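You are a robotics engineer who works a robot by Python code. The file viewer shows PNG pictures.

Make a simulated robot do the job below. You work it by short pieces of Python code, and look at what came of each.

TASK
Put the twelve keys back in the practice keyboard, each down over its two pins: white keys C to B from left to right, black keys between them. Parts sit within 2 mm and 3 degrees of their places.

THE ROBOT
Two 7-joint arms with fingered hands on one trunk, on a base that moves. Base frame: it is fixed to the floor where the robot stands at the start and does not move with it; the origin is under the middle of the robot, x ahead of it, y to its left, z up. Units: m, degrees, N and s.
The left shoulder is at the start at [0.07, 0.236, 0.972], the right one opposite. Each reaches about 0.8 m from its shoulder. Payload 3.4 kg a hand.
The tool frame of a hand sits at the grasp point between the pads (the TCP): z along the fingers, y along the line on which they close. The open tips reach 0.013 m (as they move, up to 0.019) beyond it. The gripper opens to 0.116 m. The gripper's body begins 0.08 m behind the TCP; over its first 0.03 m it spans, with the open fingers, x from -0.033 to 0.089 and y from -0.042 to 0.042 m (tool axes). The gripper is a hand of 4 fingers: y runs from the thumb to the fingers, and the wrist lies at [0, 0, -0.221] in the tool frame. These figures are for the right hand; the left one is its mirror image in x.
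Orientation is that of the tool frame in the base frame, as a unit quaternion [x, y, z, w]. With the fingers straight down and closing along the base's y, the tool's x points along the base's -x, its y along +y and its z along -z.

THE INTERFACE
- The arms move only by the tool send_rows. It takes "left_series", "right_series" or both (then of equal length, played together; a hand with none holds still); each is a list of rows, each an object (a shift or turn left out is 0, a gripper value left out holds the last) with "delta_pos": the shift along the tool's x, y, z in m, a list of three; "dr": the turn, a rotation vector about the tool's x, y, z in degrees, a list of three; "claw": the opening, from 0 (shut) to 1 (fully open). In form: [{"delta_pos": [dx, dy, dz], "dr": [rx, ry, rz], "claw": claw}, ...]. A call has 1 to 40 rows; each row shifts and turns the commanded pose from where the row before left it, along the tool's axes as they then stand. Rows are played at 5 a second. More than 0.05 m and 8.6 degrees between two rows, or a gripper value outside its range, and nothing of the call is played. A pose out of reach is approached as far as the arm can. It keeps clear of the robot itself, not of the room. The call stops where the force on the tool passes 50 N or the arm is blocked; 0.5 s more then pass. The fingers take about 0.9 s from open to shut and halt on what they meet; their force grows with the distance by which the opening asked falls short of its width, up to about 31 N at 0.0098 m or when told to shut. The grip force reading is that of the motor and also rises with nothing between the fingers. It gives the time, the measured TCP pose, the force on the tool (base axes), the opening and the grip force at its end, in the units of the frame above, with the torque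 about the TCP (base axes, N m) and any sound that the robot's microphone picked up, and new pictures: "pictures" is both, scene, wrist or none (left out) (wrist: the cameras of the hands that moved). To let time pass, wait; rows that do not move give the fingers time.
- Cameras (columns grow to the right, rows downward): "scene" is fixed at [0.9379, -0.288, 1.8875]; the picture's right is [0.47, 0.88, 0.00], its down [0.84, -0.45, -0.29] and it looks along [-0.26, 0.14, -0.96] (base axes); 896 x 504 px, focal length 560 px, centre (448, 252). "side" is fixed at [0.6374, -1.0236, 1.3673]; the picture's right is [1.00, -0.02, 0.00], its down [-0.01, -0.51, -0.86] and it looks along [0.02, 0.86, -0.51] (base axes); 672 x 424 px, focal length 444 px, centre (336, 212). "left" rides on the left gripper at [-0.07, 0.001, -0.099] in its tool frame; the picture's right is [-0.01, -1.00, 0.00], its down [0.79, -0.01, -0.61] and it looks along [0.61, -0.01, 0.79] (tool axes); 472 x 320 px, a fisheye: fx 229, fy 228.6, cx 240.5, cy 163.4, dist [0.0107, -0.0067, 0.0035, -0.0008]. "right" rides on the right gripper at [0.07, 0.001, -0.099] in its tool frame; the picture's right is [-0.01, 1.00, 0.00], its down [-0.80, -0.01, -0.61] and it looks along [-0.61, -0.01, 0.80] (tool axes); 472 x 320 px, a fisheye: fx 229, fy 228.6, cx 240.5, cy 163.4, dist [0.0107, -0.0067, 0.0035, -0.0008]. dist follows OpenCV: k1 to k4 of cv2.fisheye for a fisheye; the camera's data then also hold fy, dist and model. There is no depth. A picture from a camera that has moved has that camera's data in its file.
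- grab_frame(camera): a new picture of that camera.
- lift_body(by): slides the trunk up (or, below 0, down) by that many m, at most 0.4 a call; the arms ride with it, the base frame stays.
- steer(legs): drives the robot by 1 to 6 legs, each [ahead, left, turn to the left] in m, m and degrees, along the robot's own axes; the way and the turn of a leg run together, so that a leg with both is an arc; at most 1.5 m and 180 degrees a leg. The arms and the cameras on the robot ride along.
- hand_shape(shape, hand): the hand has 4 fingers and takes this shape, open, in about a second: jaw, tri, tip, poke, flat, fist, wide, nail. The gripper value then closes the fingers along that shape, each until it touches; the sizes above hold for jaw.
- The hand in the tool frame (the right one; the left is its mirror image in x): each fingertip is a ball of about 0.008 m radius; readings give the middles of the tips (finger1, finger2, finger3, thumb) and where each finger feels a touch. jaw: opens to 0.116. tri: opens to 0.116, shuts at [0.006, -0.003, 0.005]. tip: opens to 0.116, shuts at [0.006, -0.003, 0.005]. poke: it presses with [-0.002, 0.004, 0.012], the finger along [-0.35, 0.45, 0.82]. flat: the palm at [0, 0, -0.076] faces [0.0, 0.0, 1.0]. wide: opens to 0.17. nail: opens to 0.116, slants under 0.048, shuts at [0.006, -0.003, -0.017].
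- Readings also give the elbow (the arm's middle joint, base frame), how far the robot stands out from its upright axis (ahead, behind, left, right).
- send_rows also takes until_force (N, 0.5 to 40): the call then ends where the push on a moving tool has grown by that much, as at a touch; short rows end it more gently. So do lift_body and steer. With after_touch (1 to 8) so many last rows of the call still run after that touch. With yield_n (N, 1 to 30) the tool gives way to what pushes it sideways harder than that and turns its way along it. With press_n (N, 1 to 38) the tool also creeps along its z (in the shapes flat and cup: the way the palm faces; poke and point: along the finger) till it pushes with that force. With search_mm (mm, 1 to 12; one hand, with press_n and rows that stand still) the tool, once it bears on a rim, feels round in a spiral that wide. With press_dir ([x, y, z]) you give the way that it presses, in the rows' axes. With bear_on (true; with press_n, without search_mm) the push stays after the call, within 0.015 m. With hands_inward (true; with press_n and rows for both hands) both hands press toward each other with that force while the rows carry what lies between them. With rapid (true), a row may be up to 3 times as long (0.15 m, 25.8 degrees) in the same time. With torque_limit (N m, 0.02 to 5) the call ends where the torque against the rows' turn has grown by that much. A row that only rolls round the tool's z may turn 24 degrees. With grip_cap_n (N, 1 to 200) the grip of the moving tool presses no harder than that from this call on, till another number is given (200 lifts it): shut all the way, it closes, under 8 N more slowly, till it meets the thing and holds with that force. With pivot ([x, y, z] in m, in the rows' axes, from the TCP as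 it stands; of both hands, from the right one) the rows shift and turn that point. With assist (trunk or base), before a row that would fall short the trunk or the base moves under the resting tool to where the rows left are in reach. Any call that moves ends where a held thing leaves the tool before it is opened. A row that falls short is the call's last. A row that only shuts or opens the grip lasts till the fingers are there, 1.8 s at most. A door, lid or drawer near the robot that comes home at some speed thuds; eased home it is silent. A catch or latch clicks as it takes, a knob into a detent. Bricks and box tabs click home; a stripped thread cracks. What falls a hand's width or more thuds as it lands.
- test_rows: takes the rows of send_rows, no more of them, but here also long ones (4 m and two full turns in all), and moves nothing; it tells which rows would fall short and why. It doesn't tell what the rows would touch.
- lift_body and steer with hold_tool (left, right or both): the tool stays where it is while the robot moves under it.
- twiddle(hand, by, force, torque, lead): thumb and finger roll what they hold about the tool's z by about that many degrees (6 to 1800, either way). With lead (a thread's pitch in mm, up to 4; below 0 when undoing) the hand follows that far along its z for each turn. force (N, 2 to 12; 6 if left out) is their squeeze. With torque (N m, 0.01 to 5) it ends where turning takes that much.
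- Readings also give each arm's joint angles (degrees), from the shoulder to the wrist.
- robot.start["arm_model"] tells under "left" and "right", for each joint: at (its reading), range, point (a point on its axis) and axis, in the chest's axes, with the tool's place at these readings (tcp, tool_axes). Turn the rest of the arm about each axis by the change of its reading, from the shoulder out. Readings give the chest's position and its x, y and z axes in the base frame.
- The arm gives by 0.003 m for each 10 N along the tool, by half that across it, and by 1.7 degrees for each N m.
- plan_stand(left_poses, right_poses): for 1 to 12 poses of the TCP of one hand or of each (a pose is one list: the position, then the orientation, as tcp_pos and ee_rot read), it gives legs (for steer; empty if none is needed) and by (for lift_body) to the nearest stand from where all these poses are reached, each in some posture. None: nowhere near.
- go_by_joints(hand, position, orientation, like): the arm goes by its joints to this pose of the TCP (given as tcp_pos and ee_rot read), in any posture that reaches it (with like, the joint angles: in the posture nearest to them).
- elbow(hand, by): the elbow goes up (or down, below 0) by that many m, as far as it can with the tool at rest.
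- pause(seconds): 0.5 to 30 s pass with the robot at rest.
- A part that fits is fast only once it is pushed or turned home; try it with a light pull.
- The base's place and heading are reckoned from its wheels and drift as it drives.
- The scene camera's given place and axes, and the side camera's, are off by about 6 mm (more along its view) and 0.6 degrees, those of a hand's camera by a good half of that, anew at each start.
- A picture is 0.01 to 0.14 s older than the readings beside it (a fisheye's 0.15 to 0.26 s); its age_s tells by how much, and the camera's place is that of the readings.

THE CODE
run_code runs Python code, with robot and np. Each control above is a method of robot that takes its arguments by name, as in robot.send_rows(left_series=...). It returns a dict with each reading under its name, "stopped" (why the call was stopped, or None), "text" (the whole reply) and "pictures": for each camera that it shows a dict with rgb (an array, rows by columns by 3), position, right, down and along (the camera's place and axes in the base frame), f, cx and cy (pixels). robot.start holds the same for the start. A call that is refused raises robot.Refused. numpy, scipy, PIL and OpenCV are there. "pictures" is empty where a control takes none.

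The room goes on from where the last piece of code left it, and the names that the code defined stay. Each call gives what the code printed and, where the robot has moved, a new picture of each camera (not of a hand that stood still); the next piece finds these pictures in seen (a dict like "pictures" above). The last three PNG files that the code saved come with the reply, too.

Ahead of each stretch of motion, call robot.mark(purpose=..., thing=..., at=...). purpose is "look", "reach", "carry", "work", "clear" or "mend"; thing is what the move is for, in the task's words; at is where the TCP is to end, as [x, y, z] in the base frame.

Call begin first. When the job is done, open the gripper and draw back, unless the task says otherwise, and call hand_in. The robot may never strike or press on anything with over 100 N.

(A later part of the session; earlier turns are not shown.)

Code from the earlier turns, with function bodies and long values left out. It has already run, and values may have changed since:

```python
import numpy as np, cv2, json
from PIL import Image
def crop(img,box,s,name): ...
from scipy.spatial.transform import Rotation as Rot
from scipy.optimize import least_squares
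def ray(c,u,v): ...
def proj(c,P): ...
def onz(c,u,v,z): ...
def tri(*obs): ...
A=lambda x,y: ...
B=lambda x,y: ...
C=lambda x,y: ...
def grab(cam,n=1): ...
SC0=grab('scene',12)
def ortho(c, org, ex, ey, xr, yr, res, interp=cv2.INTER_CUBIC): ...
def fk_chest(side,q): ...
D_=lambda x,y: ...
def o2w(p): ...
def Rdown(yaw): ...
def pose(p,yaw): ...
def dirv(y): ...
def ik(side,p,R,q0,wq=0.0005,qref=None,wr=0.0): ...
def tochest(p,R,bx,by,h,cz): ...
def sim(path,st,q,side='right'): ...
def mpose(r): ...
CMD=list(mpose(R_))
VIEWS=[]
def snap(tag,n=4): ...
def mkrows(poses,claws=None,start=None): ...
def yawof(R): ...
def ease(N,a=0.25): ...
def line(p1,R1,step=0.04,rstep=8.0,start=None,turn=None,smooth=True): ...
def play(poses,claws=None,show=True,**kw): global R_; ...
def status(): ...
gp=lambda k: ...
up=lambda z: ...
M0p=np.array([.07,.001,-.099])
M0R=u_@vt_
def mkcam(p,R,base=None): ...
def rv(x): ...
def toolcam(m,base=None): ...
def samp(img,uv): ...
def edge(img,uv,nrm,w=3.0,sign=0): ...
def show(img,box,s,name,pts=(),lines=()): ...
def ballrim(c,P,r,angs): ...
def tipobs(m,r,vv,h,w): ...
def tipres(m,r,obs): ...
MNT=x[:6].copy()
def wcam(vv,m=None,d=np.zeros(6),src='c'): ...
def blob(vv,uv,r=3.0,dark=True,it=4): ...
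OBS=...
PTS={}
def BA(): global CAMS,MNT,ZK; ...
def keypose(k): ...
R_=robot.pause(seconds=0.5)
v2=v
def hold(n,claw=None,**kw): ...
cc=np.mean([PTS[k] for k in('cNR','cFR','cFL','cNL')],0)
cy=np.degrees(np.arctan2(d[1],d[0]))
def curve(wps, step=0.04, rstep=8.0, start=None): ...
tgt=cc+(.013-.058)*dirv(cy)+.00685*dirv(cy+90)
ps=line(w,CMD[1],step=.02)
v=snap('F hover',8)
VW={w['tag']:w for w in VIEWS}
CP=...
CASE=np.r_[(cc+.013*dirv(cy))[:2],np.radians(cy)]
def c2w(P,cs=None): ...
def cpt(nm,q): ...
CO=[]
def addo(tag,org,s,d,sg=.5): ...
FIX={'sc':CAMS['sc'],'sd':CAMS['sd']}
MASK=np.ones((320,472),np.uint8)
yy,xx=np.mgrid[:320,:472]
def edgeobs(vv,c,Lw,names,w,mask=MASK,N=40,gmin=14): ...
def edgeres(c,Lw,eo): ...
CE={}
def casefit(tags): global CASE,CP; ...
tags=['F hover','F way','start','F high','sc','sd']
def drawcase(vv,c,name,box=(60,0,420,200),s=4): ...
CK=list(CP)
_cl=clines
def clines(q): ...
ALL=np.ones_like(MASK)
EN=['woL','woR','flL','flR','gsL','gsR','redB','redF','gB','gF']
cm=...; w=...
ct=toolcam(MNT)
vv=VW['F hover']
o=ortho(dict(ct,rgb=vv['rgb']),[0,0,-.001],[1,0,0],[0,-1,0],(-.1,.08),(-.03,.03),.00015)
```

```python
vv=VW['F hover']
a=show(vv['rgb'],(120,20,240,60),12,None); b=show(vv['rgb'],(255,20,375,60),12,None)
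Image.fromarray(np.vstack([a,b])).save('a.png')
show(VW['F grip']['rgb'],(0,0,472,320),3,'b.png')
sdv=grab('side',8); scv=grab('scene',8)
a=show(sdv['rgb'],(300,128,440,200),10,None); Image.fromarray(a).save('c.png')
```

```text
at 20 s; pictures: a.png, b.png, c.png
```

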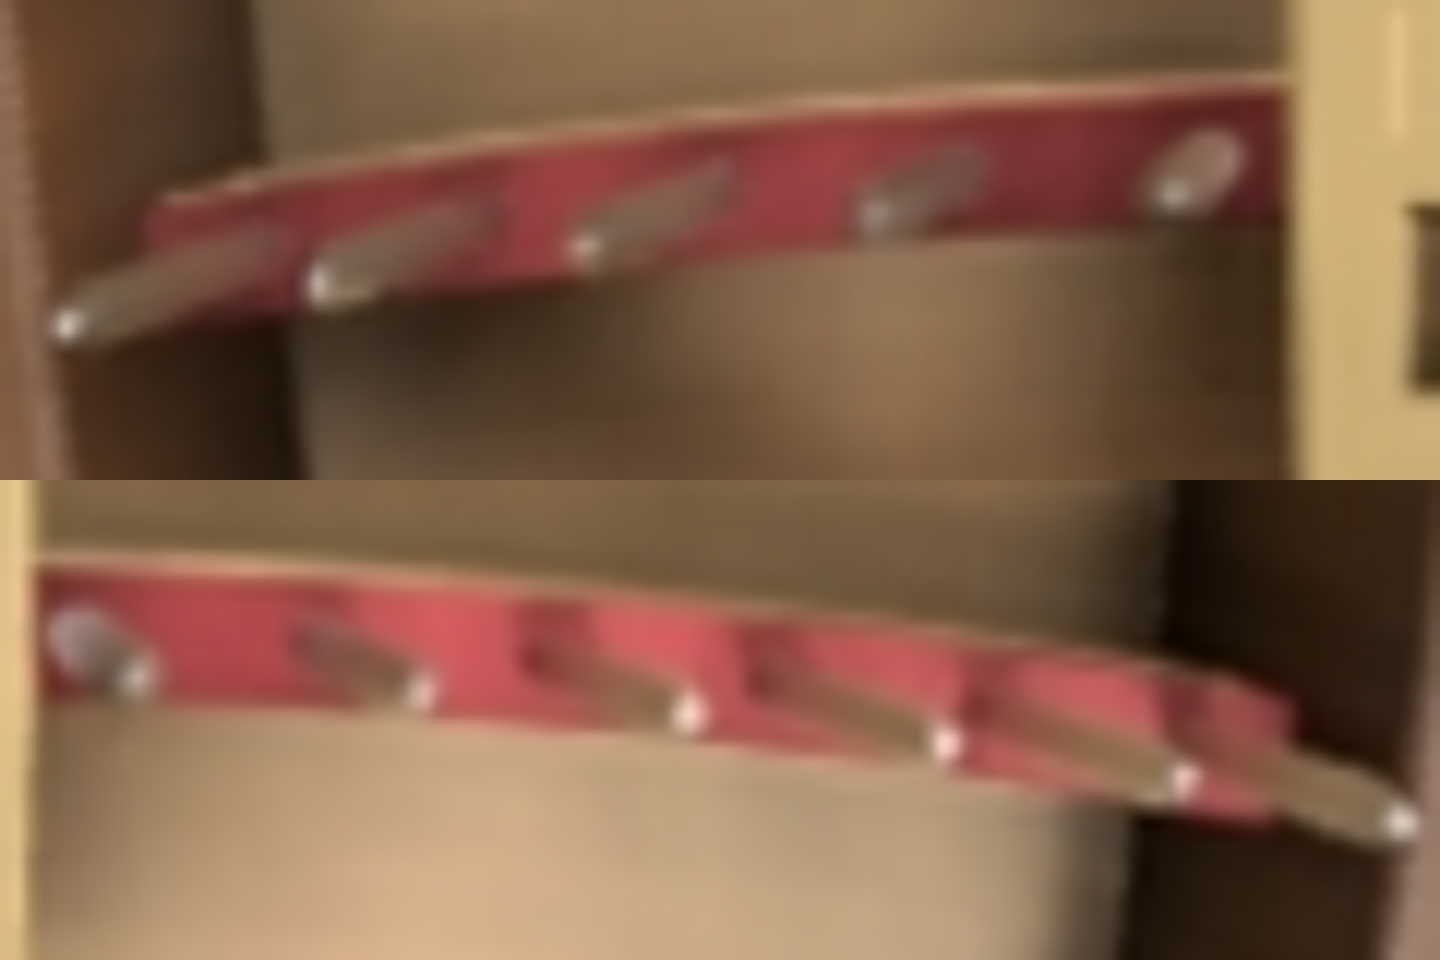

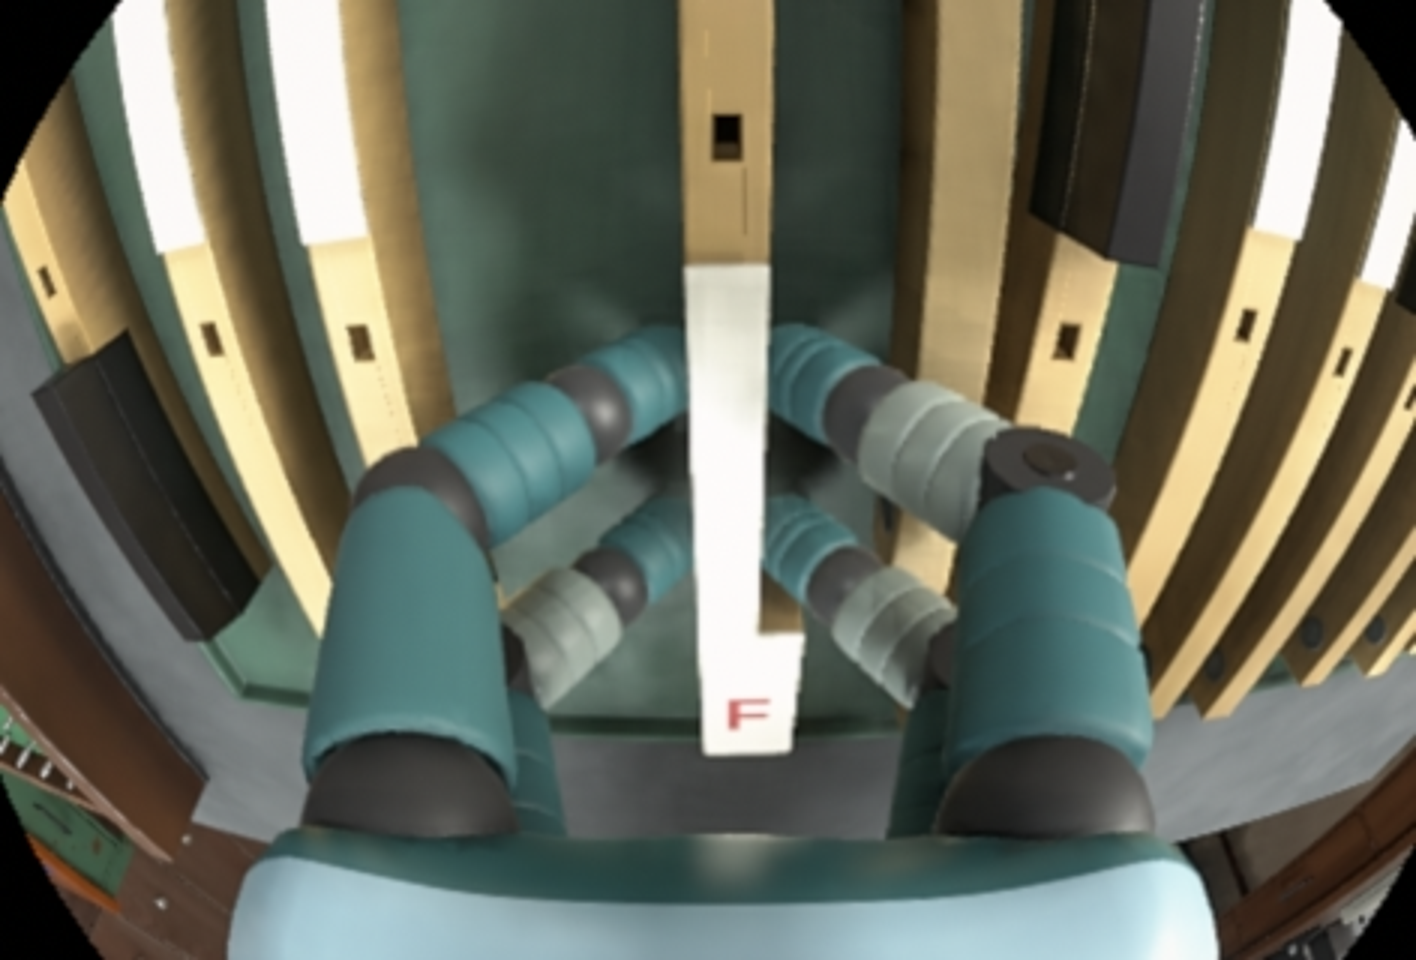

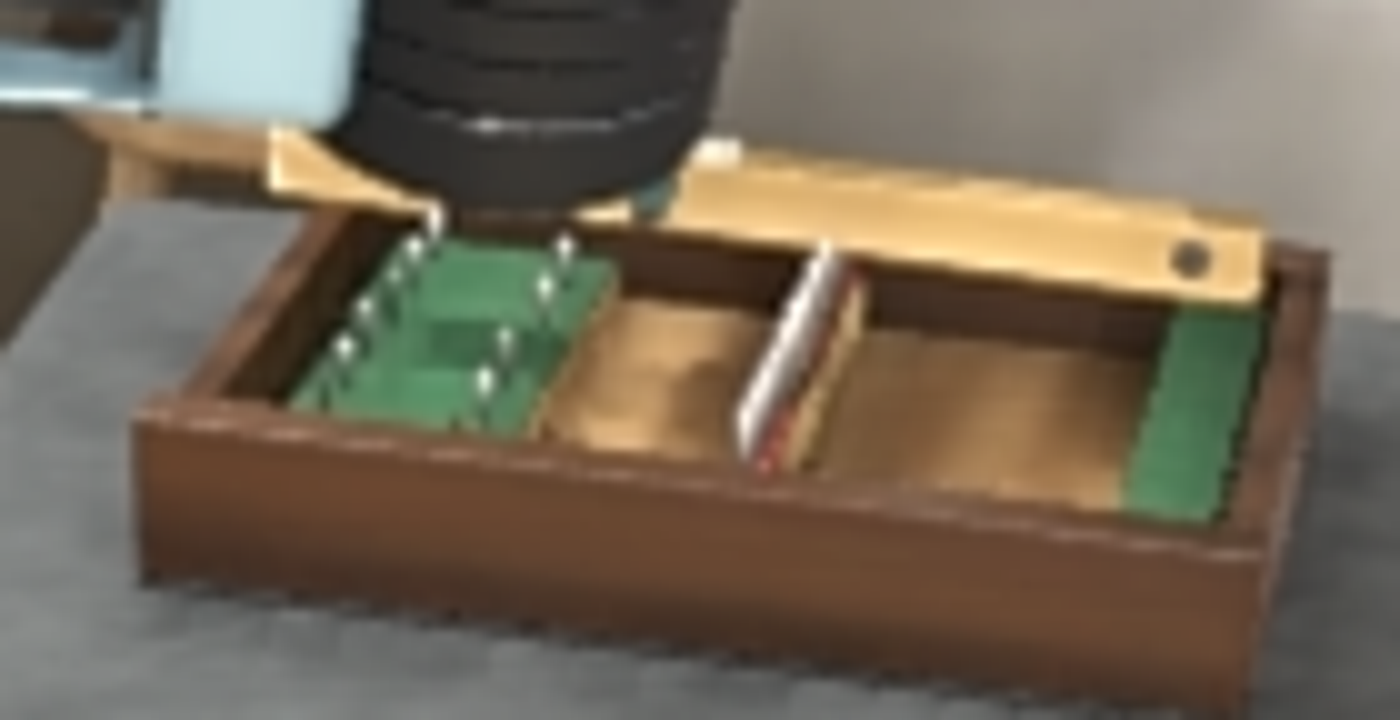

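```python
print(R_['right_elbow'])
def ypin(i,W): return 3.5*W-(i+.5)*3*W/5 if i<5 else .5*W-(i-4.5)*4*W/7
CP=dict(W=.0235,ztop=.862,wi=.083,wo=.0995,zw=.8514,zfl=.815,ra=.004,zr=.838,xfb=-.0705,xff=-.136,zf=.831,xw=-.1225,xb=-.08,zft=.845,xF=-.160,xB=.135,wg=.082); CK=list(CP)
def cpt(nm,q):
    k,i=nm
    if k=='bal': return [0,ypin(i,q['W']),q['ztop']]
    if k=='balb': return [0,ypin(i,q['W']),q['zr']]
    if k[0]=='w': return [q['xw'],(3-i)*q['W'],q['zft'] if k=='wt' else q['zf']]
    if k[0]=='k': return [q['xb'],ypin(i,q['W']),q['zft'] if k=='kt' else q['zf']]
    if k=='cor': return [q['xF'] if i[0]=='N' else q['xB'],q['wo']*(1 if i[1]=='L' else -1),q['zw']]
CO=[o for o in CO if not(o[0]=='F hover' and o[1][0]=='bal')]
addo('F hover',(120,20),12,{('bal',0):(76,324),('bal',1):(333,283),('bal',2):(598,243),('bal',3):(883,213),('bal',4):(1177,188),('balb',0):(272,243),('balb',1):(478,215),('balb',2):(718,183),('balb',3):(965,168),('balb',4):(1218,152)},.4)
addo('F hover',(255,-20),12,{('bal',6):(130,676),('bal',7):(412,690),('bal',8):(680,713),('bal',9):(936,742),('bal',10):(1173,778),('bal',11):(1392,819),('balb',6):(75,632),('balb',7):(315,642),('balb',8):(545,660),('balb',9):(770,678),('balb',10):(988,703),('balb',11):(1190,733)},.4)
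CE={}
cm=casefit(tags)
def chroma(vv):
    f=vv['f32']; s=f.sum(2)+30
    return dict(vv,f32=np.stack([f[...,0]/s,f[...,1]/s,f[...,2]/s],-1)*600)
for w in (2.5,1.5):
    Lw={k:c2w(l) for k,l in clines(CP).items()}
    EN=['woL','woR','gsL','gsR','redB','redF','gB','gF']
    CE['F hover']=edgeobs(chroma(VW['F hover']),cm['F hover'],Lw,EN,w)
    CE['F way']=edgeobs(chroma(VW['F way']),cm['F way'],Lw,[e for e in EN if e not in('flR','gsR')],w)
    CE['start']=edgeobs(chroma(VW['start']),cm['start'],Lw,['woL','redB','redF','gB','gF'],min(w,1.5),mask=np.ones_like(MASK))
    cm=casefit(tags)
drawcase(VW['F hover'],cm['F hover'],'a.png'); drawcase(VW['F way'],cm['F way'],'b.png');
for tg in ('F hover','F way'):
    for eo in CE[tg]: r=edgeres(cm[tg],{k:c2w(l) for k,l in clines(CP).items()},[eo]); print(tg,eo[0],len(r),r.mean().round(2),r.std().round(2))
```

```text
[0.6803, -0.1849, 1.0738]
F hover [0.83]
F way [0.58]
start [0.63]
F high [0.96]
sc [0.56]
sd [0.57]
[0.785  0.0937] -17.860663397218815 {'W': 23.55, 'ztop': 862.74, 'wi': 83.0, 'wo': 99.74, 'zw': 850.97, 'zfl': 815.0, 'ra': 4.0, 'zr': 837.06, 'xfb': -70.5, 'xff': -136.0, 'zf': 831.92, 'xw': -122.86, 'xb': -79.63, 'zft': 845.53, 'xF': -160.42, 'xB': 135.67, 'wg': 82.0}
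F hover [-0.7  1.1  0.2 -2.2  2.  -1.6]
F way [ 0.1 -0.3  0.3 -1.7  0.7  3.8]
start [-0.1 -0.3 -0.5 -4.3  1.5  1.1]
F high [ 0.2  0.  -0.  -1.1 -1.  -0.3]
sc [ 1.3 -0.1  0.3  0.2 -1.  -2.6]
sd [ 0.5 -0.5 -0.7 -1.  -0.2 -0.9]
F hover [0.9, 0.53]
F way [0.59, 0.5]
start [0.72, 0.25]
F high [0.98]
sc [0.57]
sd [0.64]
[0.785  0.0937] -17.89018557487449 {'W': 23.53, 'ztop': 863.23, 'wi': 83.0, 'wo': 99.93, 'zw': 850.4, 'zfl': 815.0, 'ra': 3.86, 'zr': 837.78, 'xfb': -69.72, 'xff': -137.34, 'zf': 830.27, 'xw': -123.12, 'xb': -79.98, 'zft': 845.06, 'xF': -160.57, 'xB': 135.8, 'wg': 83.92}
F hover [-0.7  1.4  0.4 -6.3 -0.8 -2. ]
F way [ 0.  -0.2  0.3 -2.5 -2.2  7.1]
start [ 0.1 -0.3 -0.7 -4.5  1.3  1.3]
F high [ 0.2 -0.  -0.1 -1.2 -0.9 -0.5]
sc [ 1.2 -0.1  0.5  0.2 -0.9 -2.7]
sd [ 0.4 -0.6 -0.8 -1.1 -0.2 -0.9]
F hover [0.9, 0.51]
F way [0.59, 0.36]
start [0.72, 0.25]
F high [0.98]
sc [0.58]
sd [0.64]
[0.785  0.0938] -17.894213476740916 {'W': 23.53, 'ztop': 863.25, 'wi': 83.0, 'wo': 99.95, 'zw': 850.36, 'zfl': 815.0, 'ra': 3.84, 'zr': 837.81, 'xfb': -69.69, 'xff': -137.33, 'zf': 830.28, 'xw': -123.12, 'xb': -79.97, 'zft': 845.08, 'xF': -160.57, 'xB': 135.81, 'wg': 83.86}
F hover [-0.7  1.4  0.4 -6.2 -0.7 -1.8]
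F way [ 0.  -0.2  0.3 -2.4 -2.3  7.3]
start [ 0.1 -0.3 -0.7 -4.4  1.3  1.2]
F high [ 0.2 -0.1 -0.1 -1.2 -0.8 -0.5]
sc [ 1.2 -0.1  0.5  0.2 -0.9 -2.7]
sd [ 0.4 -0.6 -0.8 -1.1 -0.2 -0.9]
F hover woL 16 0.16 0.25
F hover woR 16 -0.05 0.5
F hover gsL 6 0.09 0.05
F hover gsR 6 0.59 0.18
F hover redB 31 0.2 0.44
F hover redF 29 0.35 0.5
F hover gB 12 -0.22 0.23
F hover gF 16 0.05 0.65
F way woL 30 -0.14 0.22
F way woR 13 -0.1 0.32
F way gsL 28 0.13 0.11
F way redB 32 -0.05 0.33
F way redF 18 -0.09 0.63
F way gB 23 -0.12 0.18
F way gF 7 0.01 0.7
at 20 s; pictures: a.png, b.png
```

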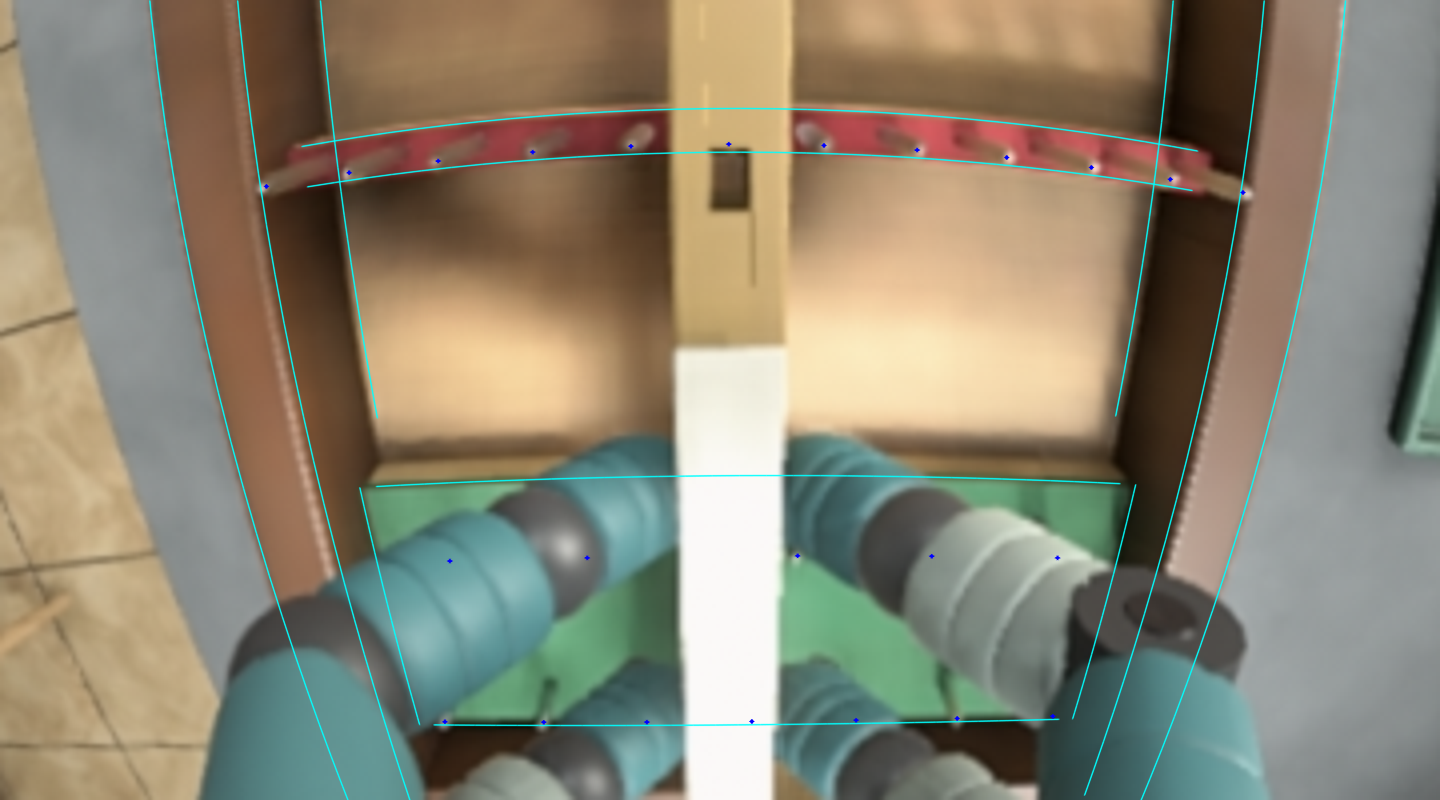

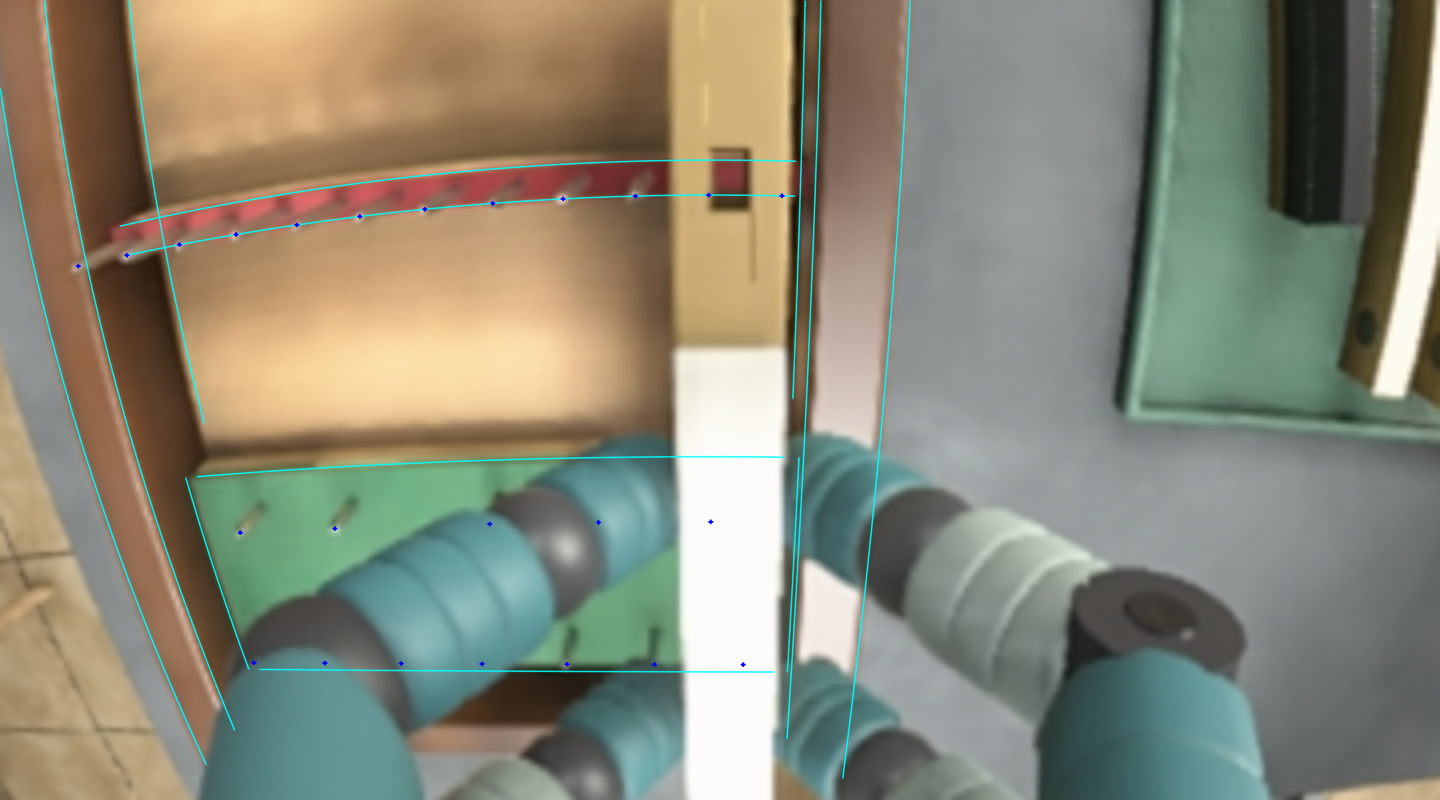

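```python
def hedge(vv,u0,u1,v,w=3,sign=0):
    us=np.linspace(u0,u1,7); e,g=edge(vv['f32'].mean(2),np.c_[us,np.full(7,v)],np.tile([0,1.],(7,1)),w,sign); return np.array([(u0+u1)/2,np.median(e[:,1])])
ct=toolcam(MNT)
FT={}
for tg,gs in {'F low2':(37,48.6,75.7,181.8,223),'F grip':(38,53.5,88.3,210.7,251.3),'F hover':(37,52.5,87,211,252.5)}.items():
    vv=VW[tg]; du=(252,260) if tg=='F low2' else (255,264)
    f=[hedge(vv,240,244,gs[0],2,-1),hedge(vv,240,244,gs[1],2,1),hedge(vv,235,250,gs[2],2,1),hedge(vv,du[0],du[1]-2,gs[3],2,1),hedge(vv,240,258,gs[4],2,-1)]
    FT[tg]=f; print(tg,np.array(f)[:,1])
    for z in ((.0285,.027,.0255) if tg=='F low2' else (-.001,-.0025,-.004)):
        X=np.array([onz(ct,*q,z)[0] for q in f]); h=X[:2].mean(); print('  z',z,'hole x',h.round(4),((X-h)*1e3).round(2))
v3=VW['F grip']; c=wcam(v3)
for k,q,r in [('b5',(45,282),4.5),('G',(211,339),7),('A',(360,343),8),('b3',(1067,342),8),('D',(1246,325),7),('B',(1344,362),5)]: OBS.append((v3,'h'+k,blob(v3,np.array(q)/3,r),.4))
for k,q in {'b2':(1217,715),'b1':(1314,683),'C':(1378,675)}.items(): OBS.append((v3,'e'+k,np.array(q)/3,.8))
BA()
```

```text
F low2 [ 37.2  48.8  76.  181.8 223.4]
  z 0.0285 hole x 0.0569 [   3.32   -3.32  -19.39 -100.18 -151.9 ]
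  z 0.027 hole x 0.057 [   3.28   -3.28  -19.16  -99.02 -150.14]
  z 0.0255 hole x 0.0572 [   3.24   -3.24  -18.94  -97.86 -148.38]
F grip [ 38.3  53.7  88.4 211.2 251.6]
  z -0.001 hole x 0.0593 [   3.42   -3.42  -19.56 -102.64 -155.66]
  z -0.0025 hole x 0.0595 [   3.37   -3.37  -19.26 -101.1  -153.32]
  z -0.004 hole x 0.0597 [   3.31   -3.31  -18.97  -99.56 -150.99]
F hover [ 37.   52.8  87.1 211.7 252.9]
  z -0.001 hole x 0.0598 [   3.5    -3.5   -19.41 -103.65 -158.36]
  z -0.0025 hole x 0.06 [   3.45   -3.45  -19.12 -102.09 -155.99]
  z -0.004 hole x 0.0602 [   3.4    -3.4   -18.83 -100.54 -153.62]
mnt [ 3.2589 -1.0243 -2.1877  1.8442  0.3976 -3.5894] sd [0.4582 0.4219 0.4385 2.2064 2.9848 2.831 ] zk [0.8243 0.854 ] [0.001  0.0015]
sc [-5.9  0.3  1.4 -1.7  3.  -7.8] rms 0.28
sd [-7.3 -0.7 -3.9 -0.2  3.9 -5.8] rms 0.34
F high [ 0.1  0.   1.  -0.1 -0.2  3.8] rms 0.16
start [-0.1 -0.3 -0.1 -3.   0.8  0.1] rms 0.28
F low2 [ 1.  -0.1  0.1  0.1  4.9 -2. ] rms 0.6
F grip [-0.9  0.3 -0.8  0.7 -1.5 -0.1] rms 0.27
at 20 s; pictures: none, as the robot has not moved
```

```python
csc=dict(CAMS['sc'],rgb=SC0['rgb'],f32=SC0['f32'])
ims=[]
for k in ['C','D','E','F','G','A','B','b1','b2','b3','b4','b5']:
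    g,y=keypose(k); h=PTS['h'+k]
    o=ortho(csc,h,dirv(y),dirv(y+90),(-.16,.135),(-.02,.02),.0003); o=o.copy()
    for xx_ in (.124,0,-.018,-.098,-.148): o[int((.135-xx_)/.0003),::3]=(255,0,0)
    ims.append(o)
    def ed(x0,yy_):
        P=h+x0*dirv(y)+np.array(yy_)[:,None]*dirv(y+90); uv=proj(csc,P); nr=proj(csc,P+.001*dirv(y))-uv; sc_=np.linalg.norm(nr,axis=1); e,g_=edge(SC0['f32'],uv,nr/sc_[:,None],2)
        return round(x0*1e3+float(np.mean(((e-uv)*nr).sum(1)/sc_**2)),1)
    yo={'C':-.012,'F':-.012,'E':.012,'B':.012}.get(k)
    print(k,'back',ed(.124,[-.003,0,.003]),'front',ed(-.148 if len(k)==1 else -.097,[-.003,0,.003]),'step',ed(-.098,[yo-.001,yo,yo+.001]) if yo else None)
Image.fromarray(np.hstack(ims)).save('a.png')
c=CAMS['F low2']
for o in OBS:
    if o[0] is v2 or o[0] is v3: print(o[0]['tag'],o[1],(proj(CAMS[o[0]['tag']],PTS[o[1]])-o[2]).round(2))
```

```text
C back 123.2 front -148.2 step -98.2
D back 123.6 front -148.4 step None
E back 123.2 front -148.5 step -98.1
F back 123.2 front -148.3 step -98.7
G back 124.1 front -147.6 step None
A back 124.1 front -147.8 step None
B back 123.5 front -147.9 step -98.0
b1 back 123.3 front -96.6 step None
b2 back 123.5 front -97.1 step None
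b3 back 124.0 front -96.5 step None
b4 back 123.5 front -95.7 step None
b5 back 122.6 front -97.5 step None
F low2 hb5 [-0.07 -0.05]
F low2 hG [0.11 0.  ]
F low2 hA [ 0.16 -0.05]
F low2 hb3 [0.12 0.03]
F low2 hD [-0.03 -0.07]
F low2 hB [-0.04 -0.19]
F low2 hb2 [-0.01 -0.23]
F low2 hF [-0.03 -0.07]
F low2 eb4 [-0.44  1.48]
F low2 eb2 [-0.35  1.16]
F low2 eb1 [-0.33  1.45]
F low2 eC [-0.21  1.4 ]
F low2 cNR [0.25 0.99]
F grip hb5 [0.15 0.14]
F grip hG [-0.02 -0.03]
F grip hA [-0.02 -0.05]
F grip hb3 [-0.05  0.01]
F grip hD [0.03 0.03]
F grip hB [0.14 0.01]
F grip eb2 [-0.09  0.01]
F grip eb1 [-0.67 -0.12]
F grip eC [-0.71 -0.53]
at 20 s; pictures: a.png
```

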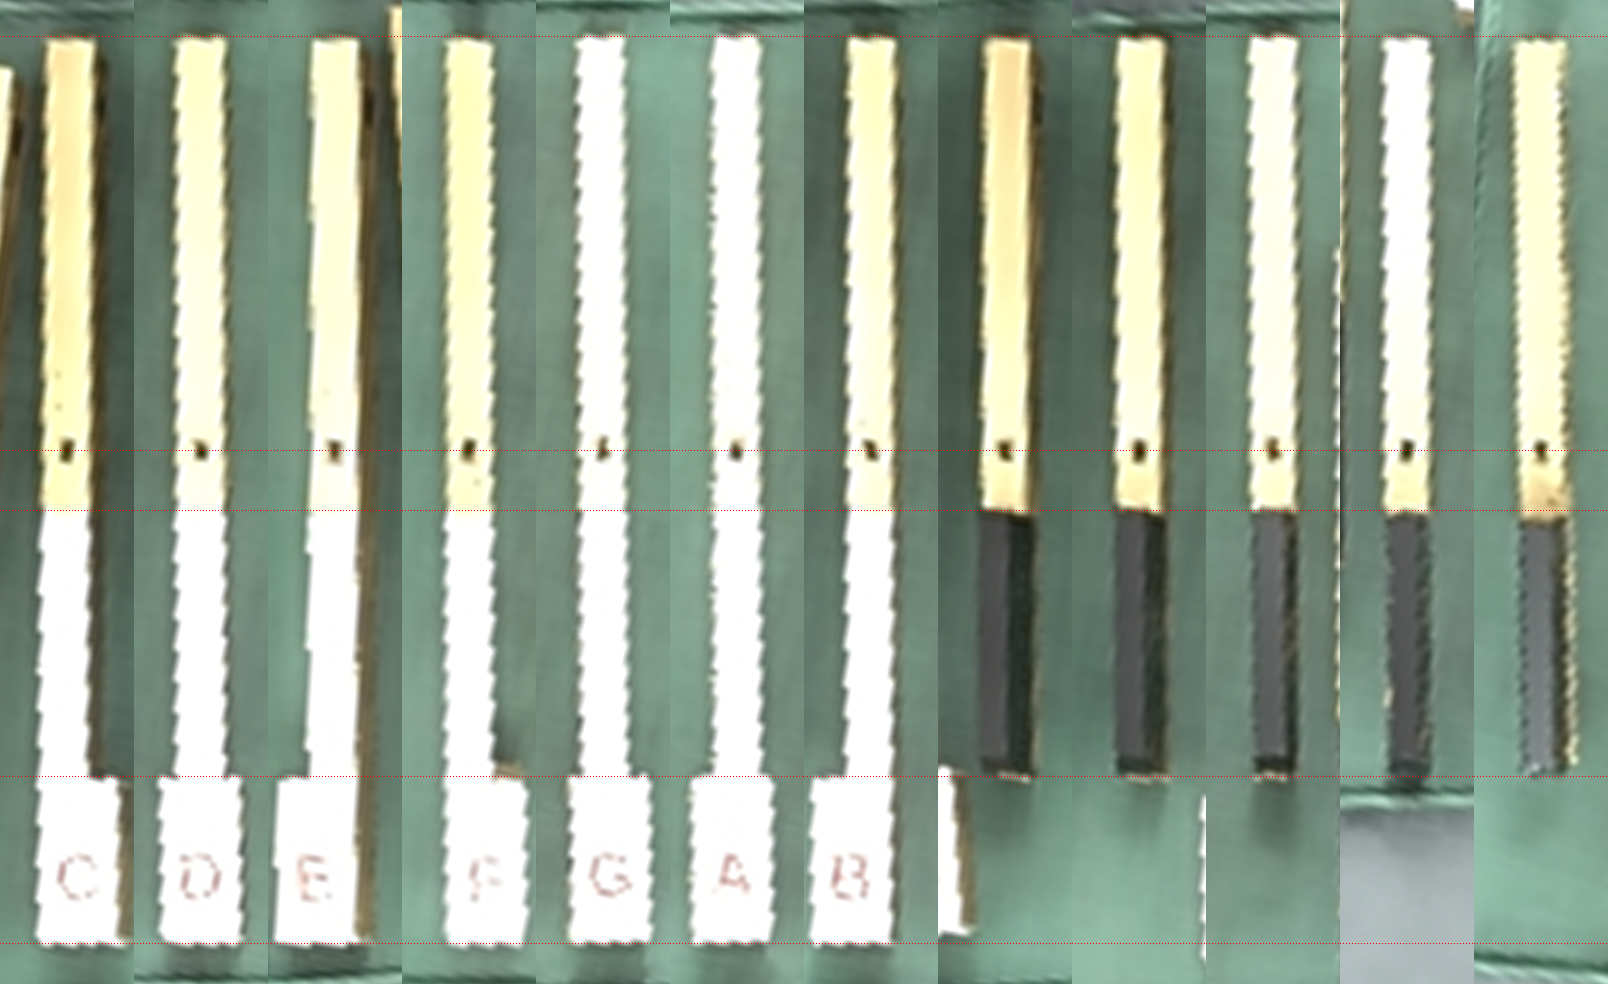

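```python
W_=.0235; WH={'C':0,'D':2,'E':4,'F':5,'G':7,'A':9,'B':11}; WN={k:i for i,k in enumerate('CDEFGAB')}
def headoff(k): return -((3-WN[k])*W_-ypin(WH[k],W_))   # in key/tool y
def klines(k,w,bl=0):
    L={'hB':([.0033,-.0012,0],[.0033,.0012,0]),'hF':([-.0033,-.0012,0],[-.0033,.0012,0]),'hL':([-.0025,-.0019,0],[.0025,-.0019,0]),'hR':([-.0025,.0019,0],[.0025,.0019,0])}
    for s,nm in((-1,'L'),(1,'R')):
        L['w'+nm]=([.016,s*w/2,0],[-.017,s*w/2,0])
    if k in WH:
        yc=headoff(k); z=-.0015
        for s,nm in((-1,'L'),(1,'R')):
            L['t'+nm]=([-.021,s*(w/2+bl*.5),z],[-.095,s*(w/2+bl*.75),z])
            L['H'+nm]=([-.104,yc+s*(.01125+bl*.8),z],[-.144,yc+s*(.01125+bl),z])
            if s*yc+.01125-w/2>.003: L['s'+nm]=([-.0985+bl*1.2,s*(w/2+.001),z],[-.0985+bl*1.2,yc+s*.0102,z])
        L['front']=([-.1475-bl*2,yc-.009,z],[-.1475-bl*2,yc+.009,z])
    return {a:np.array(b,float) for a,b in L.items()}
ONES=np.ones_like(MASK)
def fitkey(vv,k,x0,sig=(.003,.002,.0015,.01,.012,.02),ws=(4,2,1.5),name=None,skip=()):
    ct=toolcam(MNT); x=np.r_[x0,.0126,.0004]; x0=np.array(x0,float)
    def LW(x): return {a:b@rv(x[3:6]).T+x[:3] for a,b in klines(k,x[6],x[7]).items()}
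    for w in ws:
        Lw=LW(x); eo=[]
        for a in Lw:
            if a in skip: continue
            eo+=edgeobs(vv,ct,Lw,[a],min(w,2.5) if a in('hL','hR') else w,mask=ONES,N={'h':5,'w':14,'t':24,'H':10,'s':4,'f':6}.get(a[0],12),gmin=10)
        x=least_squares(lambda x:np.r_[edgeres(ct,LW(x),eo)/.6,(x[:6]-x0)/sig,(x[6]-.0126)/.0006,(x[7]-.0004)/.0002],x,loss='soft_l1',x_scale=.001).x
    print('key',k,'pos mm',(x[:3]*1e3).round(2),'rot deg',np.degrees(x[3:6]).round(2),'w',(x[6:]*1e3).round(2),'res',{e[0]:round(float(edgeres(ct,LW(x),[e]).mean()),2) for e in eo})
    vv['key']=x[:6]; vv['klines']=[(proj(ct,np.linspace(*l,12)),(255,0,0)) for l in LW(x).values()]
    if name: show(vv['rgb'],(190,0,300,270),5,name,lines=vv['klines'])
    return x[:6]
MNT=np.array([3.4871,-1.0934,-2.0466,1.1172,-1.5902,-3.2306])*1e-3   # the mount the case model was fitted with
kx_=fitkey(VW['F grip'],'F',[.0595,.0005,-.003,0,0,0]); kx_=fitkey(VW['F hover'],'F',[.0595,.0005,-.003,0,0,0],name='a.png')
def toolfromcam(c):
    Rc=np.c_[c['right'],c['down'],c['along']]; R=Rc@(rv(MNT[3:])@M0R).T; return c['position']-R@(M0p+MNT[:3]),R
def w2c(P): return (np.asarray(P)-[CASE[0],CASE[1],0])@rv([0,0,CASE[2]])
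def report(p,R,kx,k,i):
    Rk=R@rv(kx[3:]); pk=p+R@kx[:3]
    fs=[-.123,headoff(k),.0185] if k in WH else [-.08,0,.0185]; fp=[-.123,(3-WN[k])*W_,CP['zft']] if k in WH else [-.08,ypin(i,W_),CP['zft']]
    a=w2c(pk+Rk@[0,0,.0185])-[0,ypin(i,W_),CP['ztop']]; b=w2c(pk+Rk@fs)-fp
    e=Rot.from_matrix(Rdown(np.degrees(CASE[2])).T@Rk).as_rotvec()
    print('hole bottom - pin top (back,left,up) mm',(a*1e3).round(2),' front slot - pin',(b*1e3).round(2),' key rot (roll,pitch,yaw)',np.degrees(e).round(2))
p,R=toolfromcam(cm['F hover']); report(p,R,kx_,'F',5); print(p-CMD[0],np.degrees(Rot.from_matrix(R@CMD[1].T).as_rotvec()))
```

```text
key F pos mm [59.65  0.46 -3.41] rot deg [ 0.21 -0.25 -0.01] w [12.3   0.26] res {'hB': 0.08, 'hF': -0.1, 'hL': 0.28, 'hR': -0.35, 'wL': -0.07, 'wR': 0.05, 'tL': 0.06, 'HL': -0.01, 'tR': -0.05, 'HR': -0.02, 'sR': 0.17, 'front': -0.11}
key F pos mm [60.15  0.59 -3.6 ] rot deg [ 0.08 -0.73  0.14] w [12.08  0.39] res {'hB': 0.2, 'hF': -0.2, 'hL': 0.22, 'hR': -0.28, 'wL': 0.04, 'wR': -0.15, 'tL': -0.01, 'HL': 0.1, 'tR': 0.02, 'HR': -0.08, 'sR': 0.12, 'front': -0.09}
hole bottom - pin top (back,left,up) mm [-0.4   0.15 19.42]  front slot - pin [-0.41  0.45 38.86]  key rot (roll,pitch,yaw) [-0.24 -0.59  0.14]
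[-0.0007  0.0014  0.0004] [-0.3547 -0.0413 -0.1059]
at 20 s; pictures: a.png
```

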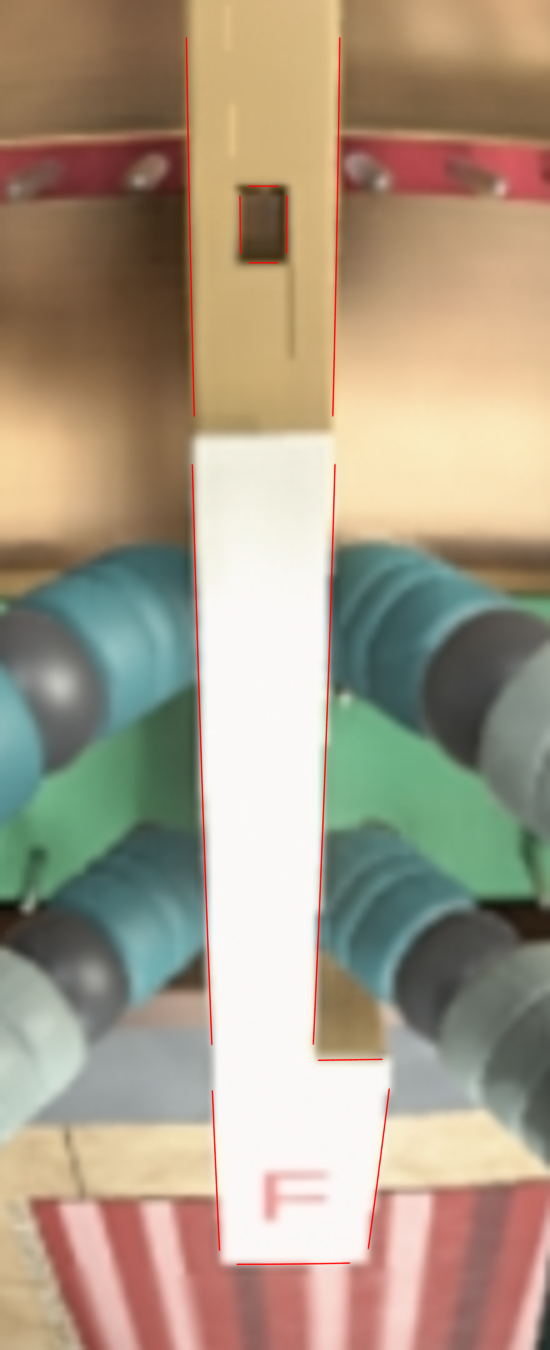

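```python
ZSEAT=CP['zr']+.0185   # wood top at the hole when seated
def handfor(kx,i,h,err,pitch=0.,dx=0.,dy=0.,dyaw=0.,roll=0.):
    Rk=Rdown(np.degrees(CASE[2])+dyaw)@rv(np.radians([roll,pitch,0]))
    pk=c2w([dx,ypin(i,W_)+dy,ZSEAT+h])
    if pitch: pk=pk-(Rk@[0,0,.009]-[0,0,-.009])
    R=Rk@rv(kx[3:]).T; p=pk-R@kx[:3]
    return p-err[:3],rv(err[3:]).T@R
def redness(vv):
    f=vv['f32']; return dict(vv,f32=(f[...,0]-f[...,1])/(f.sum(2)+30)*500)
def pinoutline(c,i,r=.0015,z0=None):
    z0=CP['zr'] if z0 is None else z0
    a=c2w([0,ypin(i,W_),z0]); b=c2w([0,ypin(i,W_),CP['ztop']]); ua,ub=proj(c,a),proj(c,b)
    an=np.linspace(0,2*np.pi,24,endpoint=False)
    pts=np.r_[proj(c,a+r*np.c_[np.cos(an),np.sin(an),0*an]),proj(c,ballrim(c,b,r,an))]
    hull=cv2.convexHull(pts.astype(np.float32),returnPoints=False).ravel(); return pts[hull]
def pinpts(c,i,r):
    a=c2w([0,ypin(i,W_),CP['zr']]); b=c2w([0,ypin(i,W_),CP['ztop']])
    d=a-c['position']; d[2]=0; d/=np.linalg.norm(d); s=np.array([-d[1],d[0],0]); P=[];C_=[]
    for an in np.radians([-70,-35,0,35,70]):
        P.append(a+r*(-np.cos(an)*d+np.sin(an)*s)); C_.append(a)
    for f in (0.1,.4,.7):
        for sg in (1,-1): m=a+(b-a)*f; P.append(m+sg*r*s); C_.append(m)
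    return np.array(P),np.array(C_)
def locate(vv,d0,pins=(),en=('woL','woR','redB','redF','gB'),mask=MASK,pts=(),sig=(.0015,.0015,.001,.003,.003,.004),extra=None,ws=(2.5,1.5),verbose=True):
    d=np.r_[d0,.0015]; Lw={k:c2w(l) for k,l in clines(CP).items()}; ch=chroma(vv); rd=redness(vv)
    if extra: Lw.update({k:c2w(l) for k,l in extra.items()})
    for w in ws:
        c=wcam(vv,None,d[:6]); eo=edgeobs(ch,c,Lw,en,w,mask=mask,N=50); po=[]
        if extra: eo+=edgeobs(vv,c,Lw,list(extra),w,mask=mask,N=10)
        for i in pins:
            P,C_=pinpts(c,i,d[6]); uv=proj(c,P); nr=uv-proj(c,C_); nr/=np.linalg.norm(nr,axis=1)[:,None]
            ok=np.array([abs(w2c(onz(c,*(q+1.5*m),CP['zr']))[0])<.0036 and 3<q[1]<300 and mask[int(q[1]),int(np.clip(q[0],0,471))]>0 for q,m in zip(uv,nr)])
            e,g=edge(rd['f32'],uv,nr,w,1); ok&=g>12
            if ok.any(): po.append((i,ok,e,nr))
        def f(d,parts=False):
            c=wcam(vv,None,d[:6]); r=[edgeres(c,Lw,eo)/1.0]
            r.append(np.concatenate([((proj(c,pinpts(c,i,d[6])[0])-e)*nr).sum(1)[ok]/.5 for i,ok,e,nr in po]+[np.zeros(0)]))
            r.append(np.concatenate([(proj(c,c2w(P))-q)/s for P,q,s in pts]+[np.zeros(0)]))
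            if parts: return r
            return np.concatenate(r+[(d[:6]-d0)/sig,[(d[6]-.0015)/.0002]])
        d=least_squares(f,d,loss='soft_l1',x_scale=.001).x
    if verbose: print('locate',vv['tag'],'dp mm',(d[:3]*1e3).round(2),'drot',np.degrees(d[3:6]).round(2),'r',round(d[6]*1e3,2),[(len(a),round(float(np.sqrt(np.mean(a**2))),2)) for a in f(d,True) if len(a)])
    vv['err']=d[:6]; return d[:6]
def actual(vv): return vv['cp']+vv['err'][:3],rv(vv['err'][3:])@vv['cR']
def overlay(vv,name,box=(170,15,315,75),s=10,pins=range(12),more=()):
    c=wcam(vv,None,vv['err']); L=[(np.r_[o,o[:1]],(0,255,255)) for o in [pinoutline(c,i) for i in pins]]+vv.get('klines',[])+list(more)
    im=np.vstack([show(vv['rgb'],box,s,None,lines=L),show(vv['rgb'],box,s,None)]); Image.fromarray(im).save(name)
e0=np.r_[p-CMD[0],Rot.from_matrix(R@CMD[1].T).as_rotvec()]
ERR=locate(VW['F hover'],e0,pins=[0,1,2,3,4,6,7,8,9,10,11]); report(*actual(VW['F hover']),kx_,'F',5)
p1,R1=handfor(kx_,5,.029,ERR)
ps=line(p1,R1,step=.008); play(ps+[ps[-1]]*2)
v=snap('F near',8); kx_=fitkey(v,'F',kx_); ERR=locate(v,ERR,pins=[0,1,2,3,4,6,7,8,9,10,11]); report(*actual(v),kx_,'F',5)
overlay(v,'a.png')
```

```text
locate F hover dp mm [-0.77  1.44 -0.16] drot [-0.39 -0.08 -0.11] r 1.68 [(129, 0.55), (79, 1.16)]
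hole bottom - pin top (back,left,up) mm [-0.49  0.19 18.89]  front slot - pin [-0.49  0.51 38.24]  key rot (roll,pitch,yaw) [-0.26 -0.54  0.15]
t 20.4 stop None p [0.7312 0.1151 0.8832] err mm [ 1.  -0.9  2.1] rot err [-0.06  0.01 -0.19] F [0.0, 0.2, -0.9] T [0.01, 0.04, -0.01] open 0.0099 gf 12.2 q [66.5, 68.6, -60.9, 98.0, -98.1, 98.0, 15.0] cz 1.1032
key F pos mm [60.17  0.58 -3.61] rot deg [ 0.12 -0.78  0.15] w [12.18  0.34] res {'hB': 0.18, 'hF': -0.19, 'hL': 0.21, 'hR': -0.25, 'wL': -0.04, 'wR': -0.03, 'tL': 0.01, 'HL': 0.07, 'tR': 0.03, 'HR': -0.06, 'sR': 0.08, 'front': -0.05}
locate F near dp mm [-0.21  1.94  0.95] drot [-0.33 -0.19 -0.3 ] r 1.75 [(119, 0.53), (79, 1.24)]
hole bottom - pin top (back,left,up) mm [0.4  0.49 4.79]  front slot - pin [ 0.38  0.91 22.83]  key rot (roll,pitch,yaw) [0.14 0.05 0.2 ]
at 20 s; pictures: scene, right, side, a.png
```

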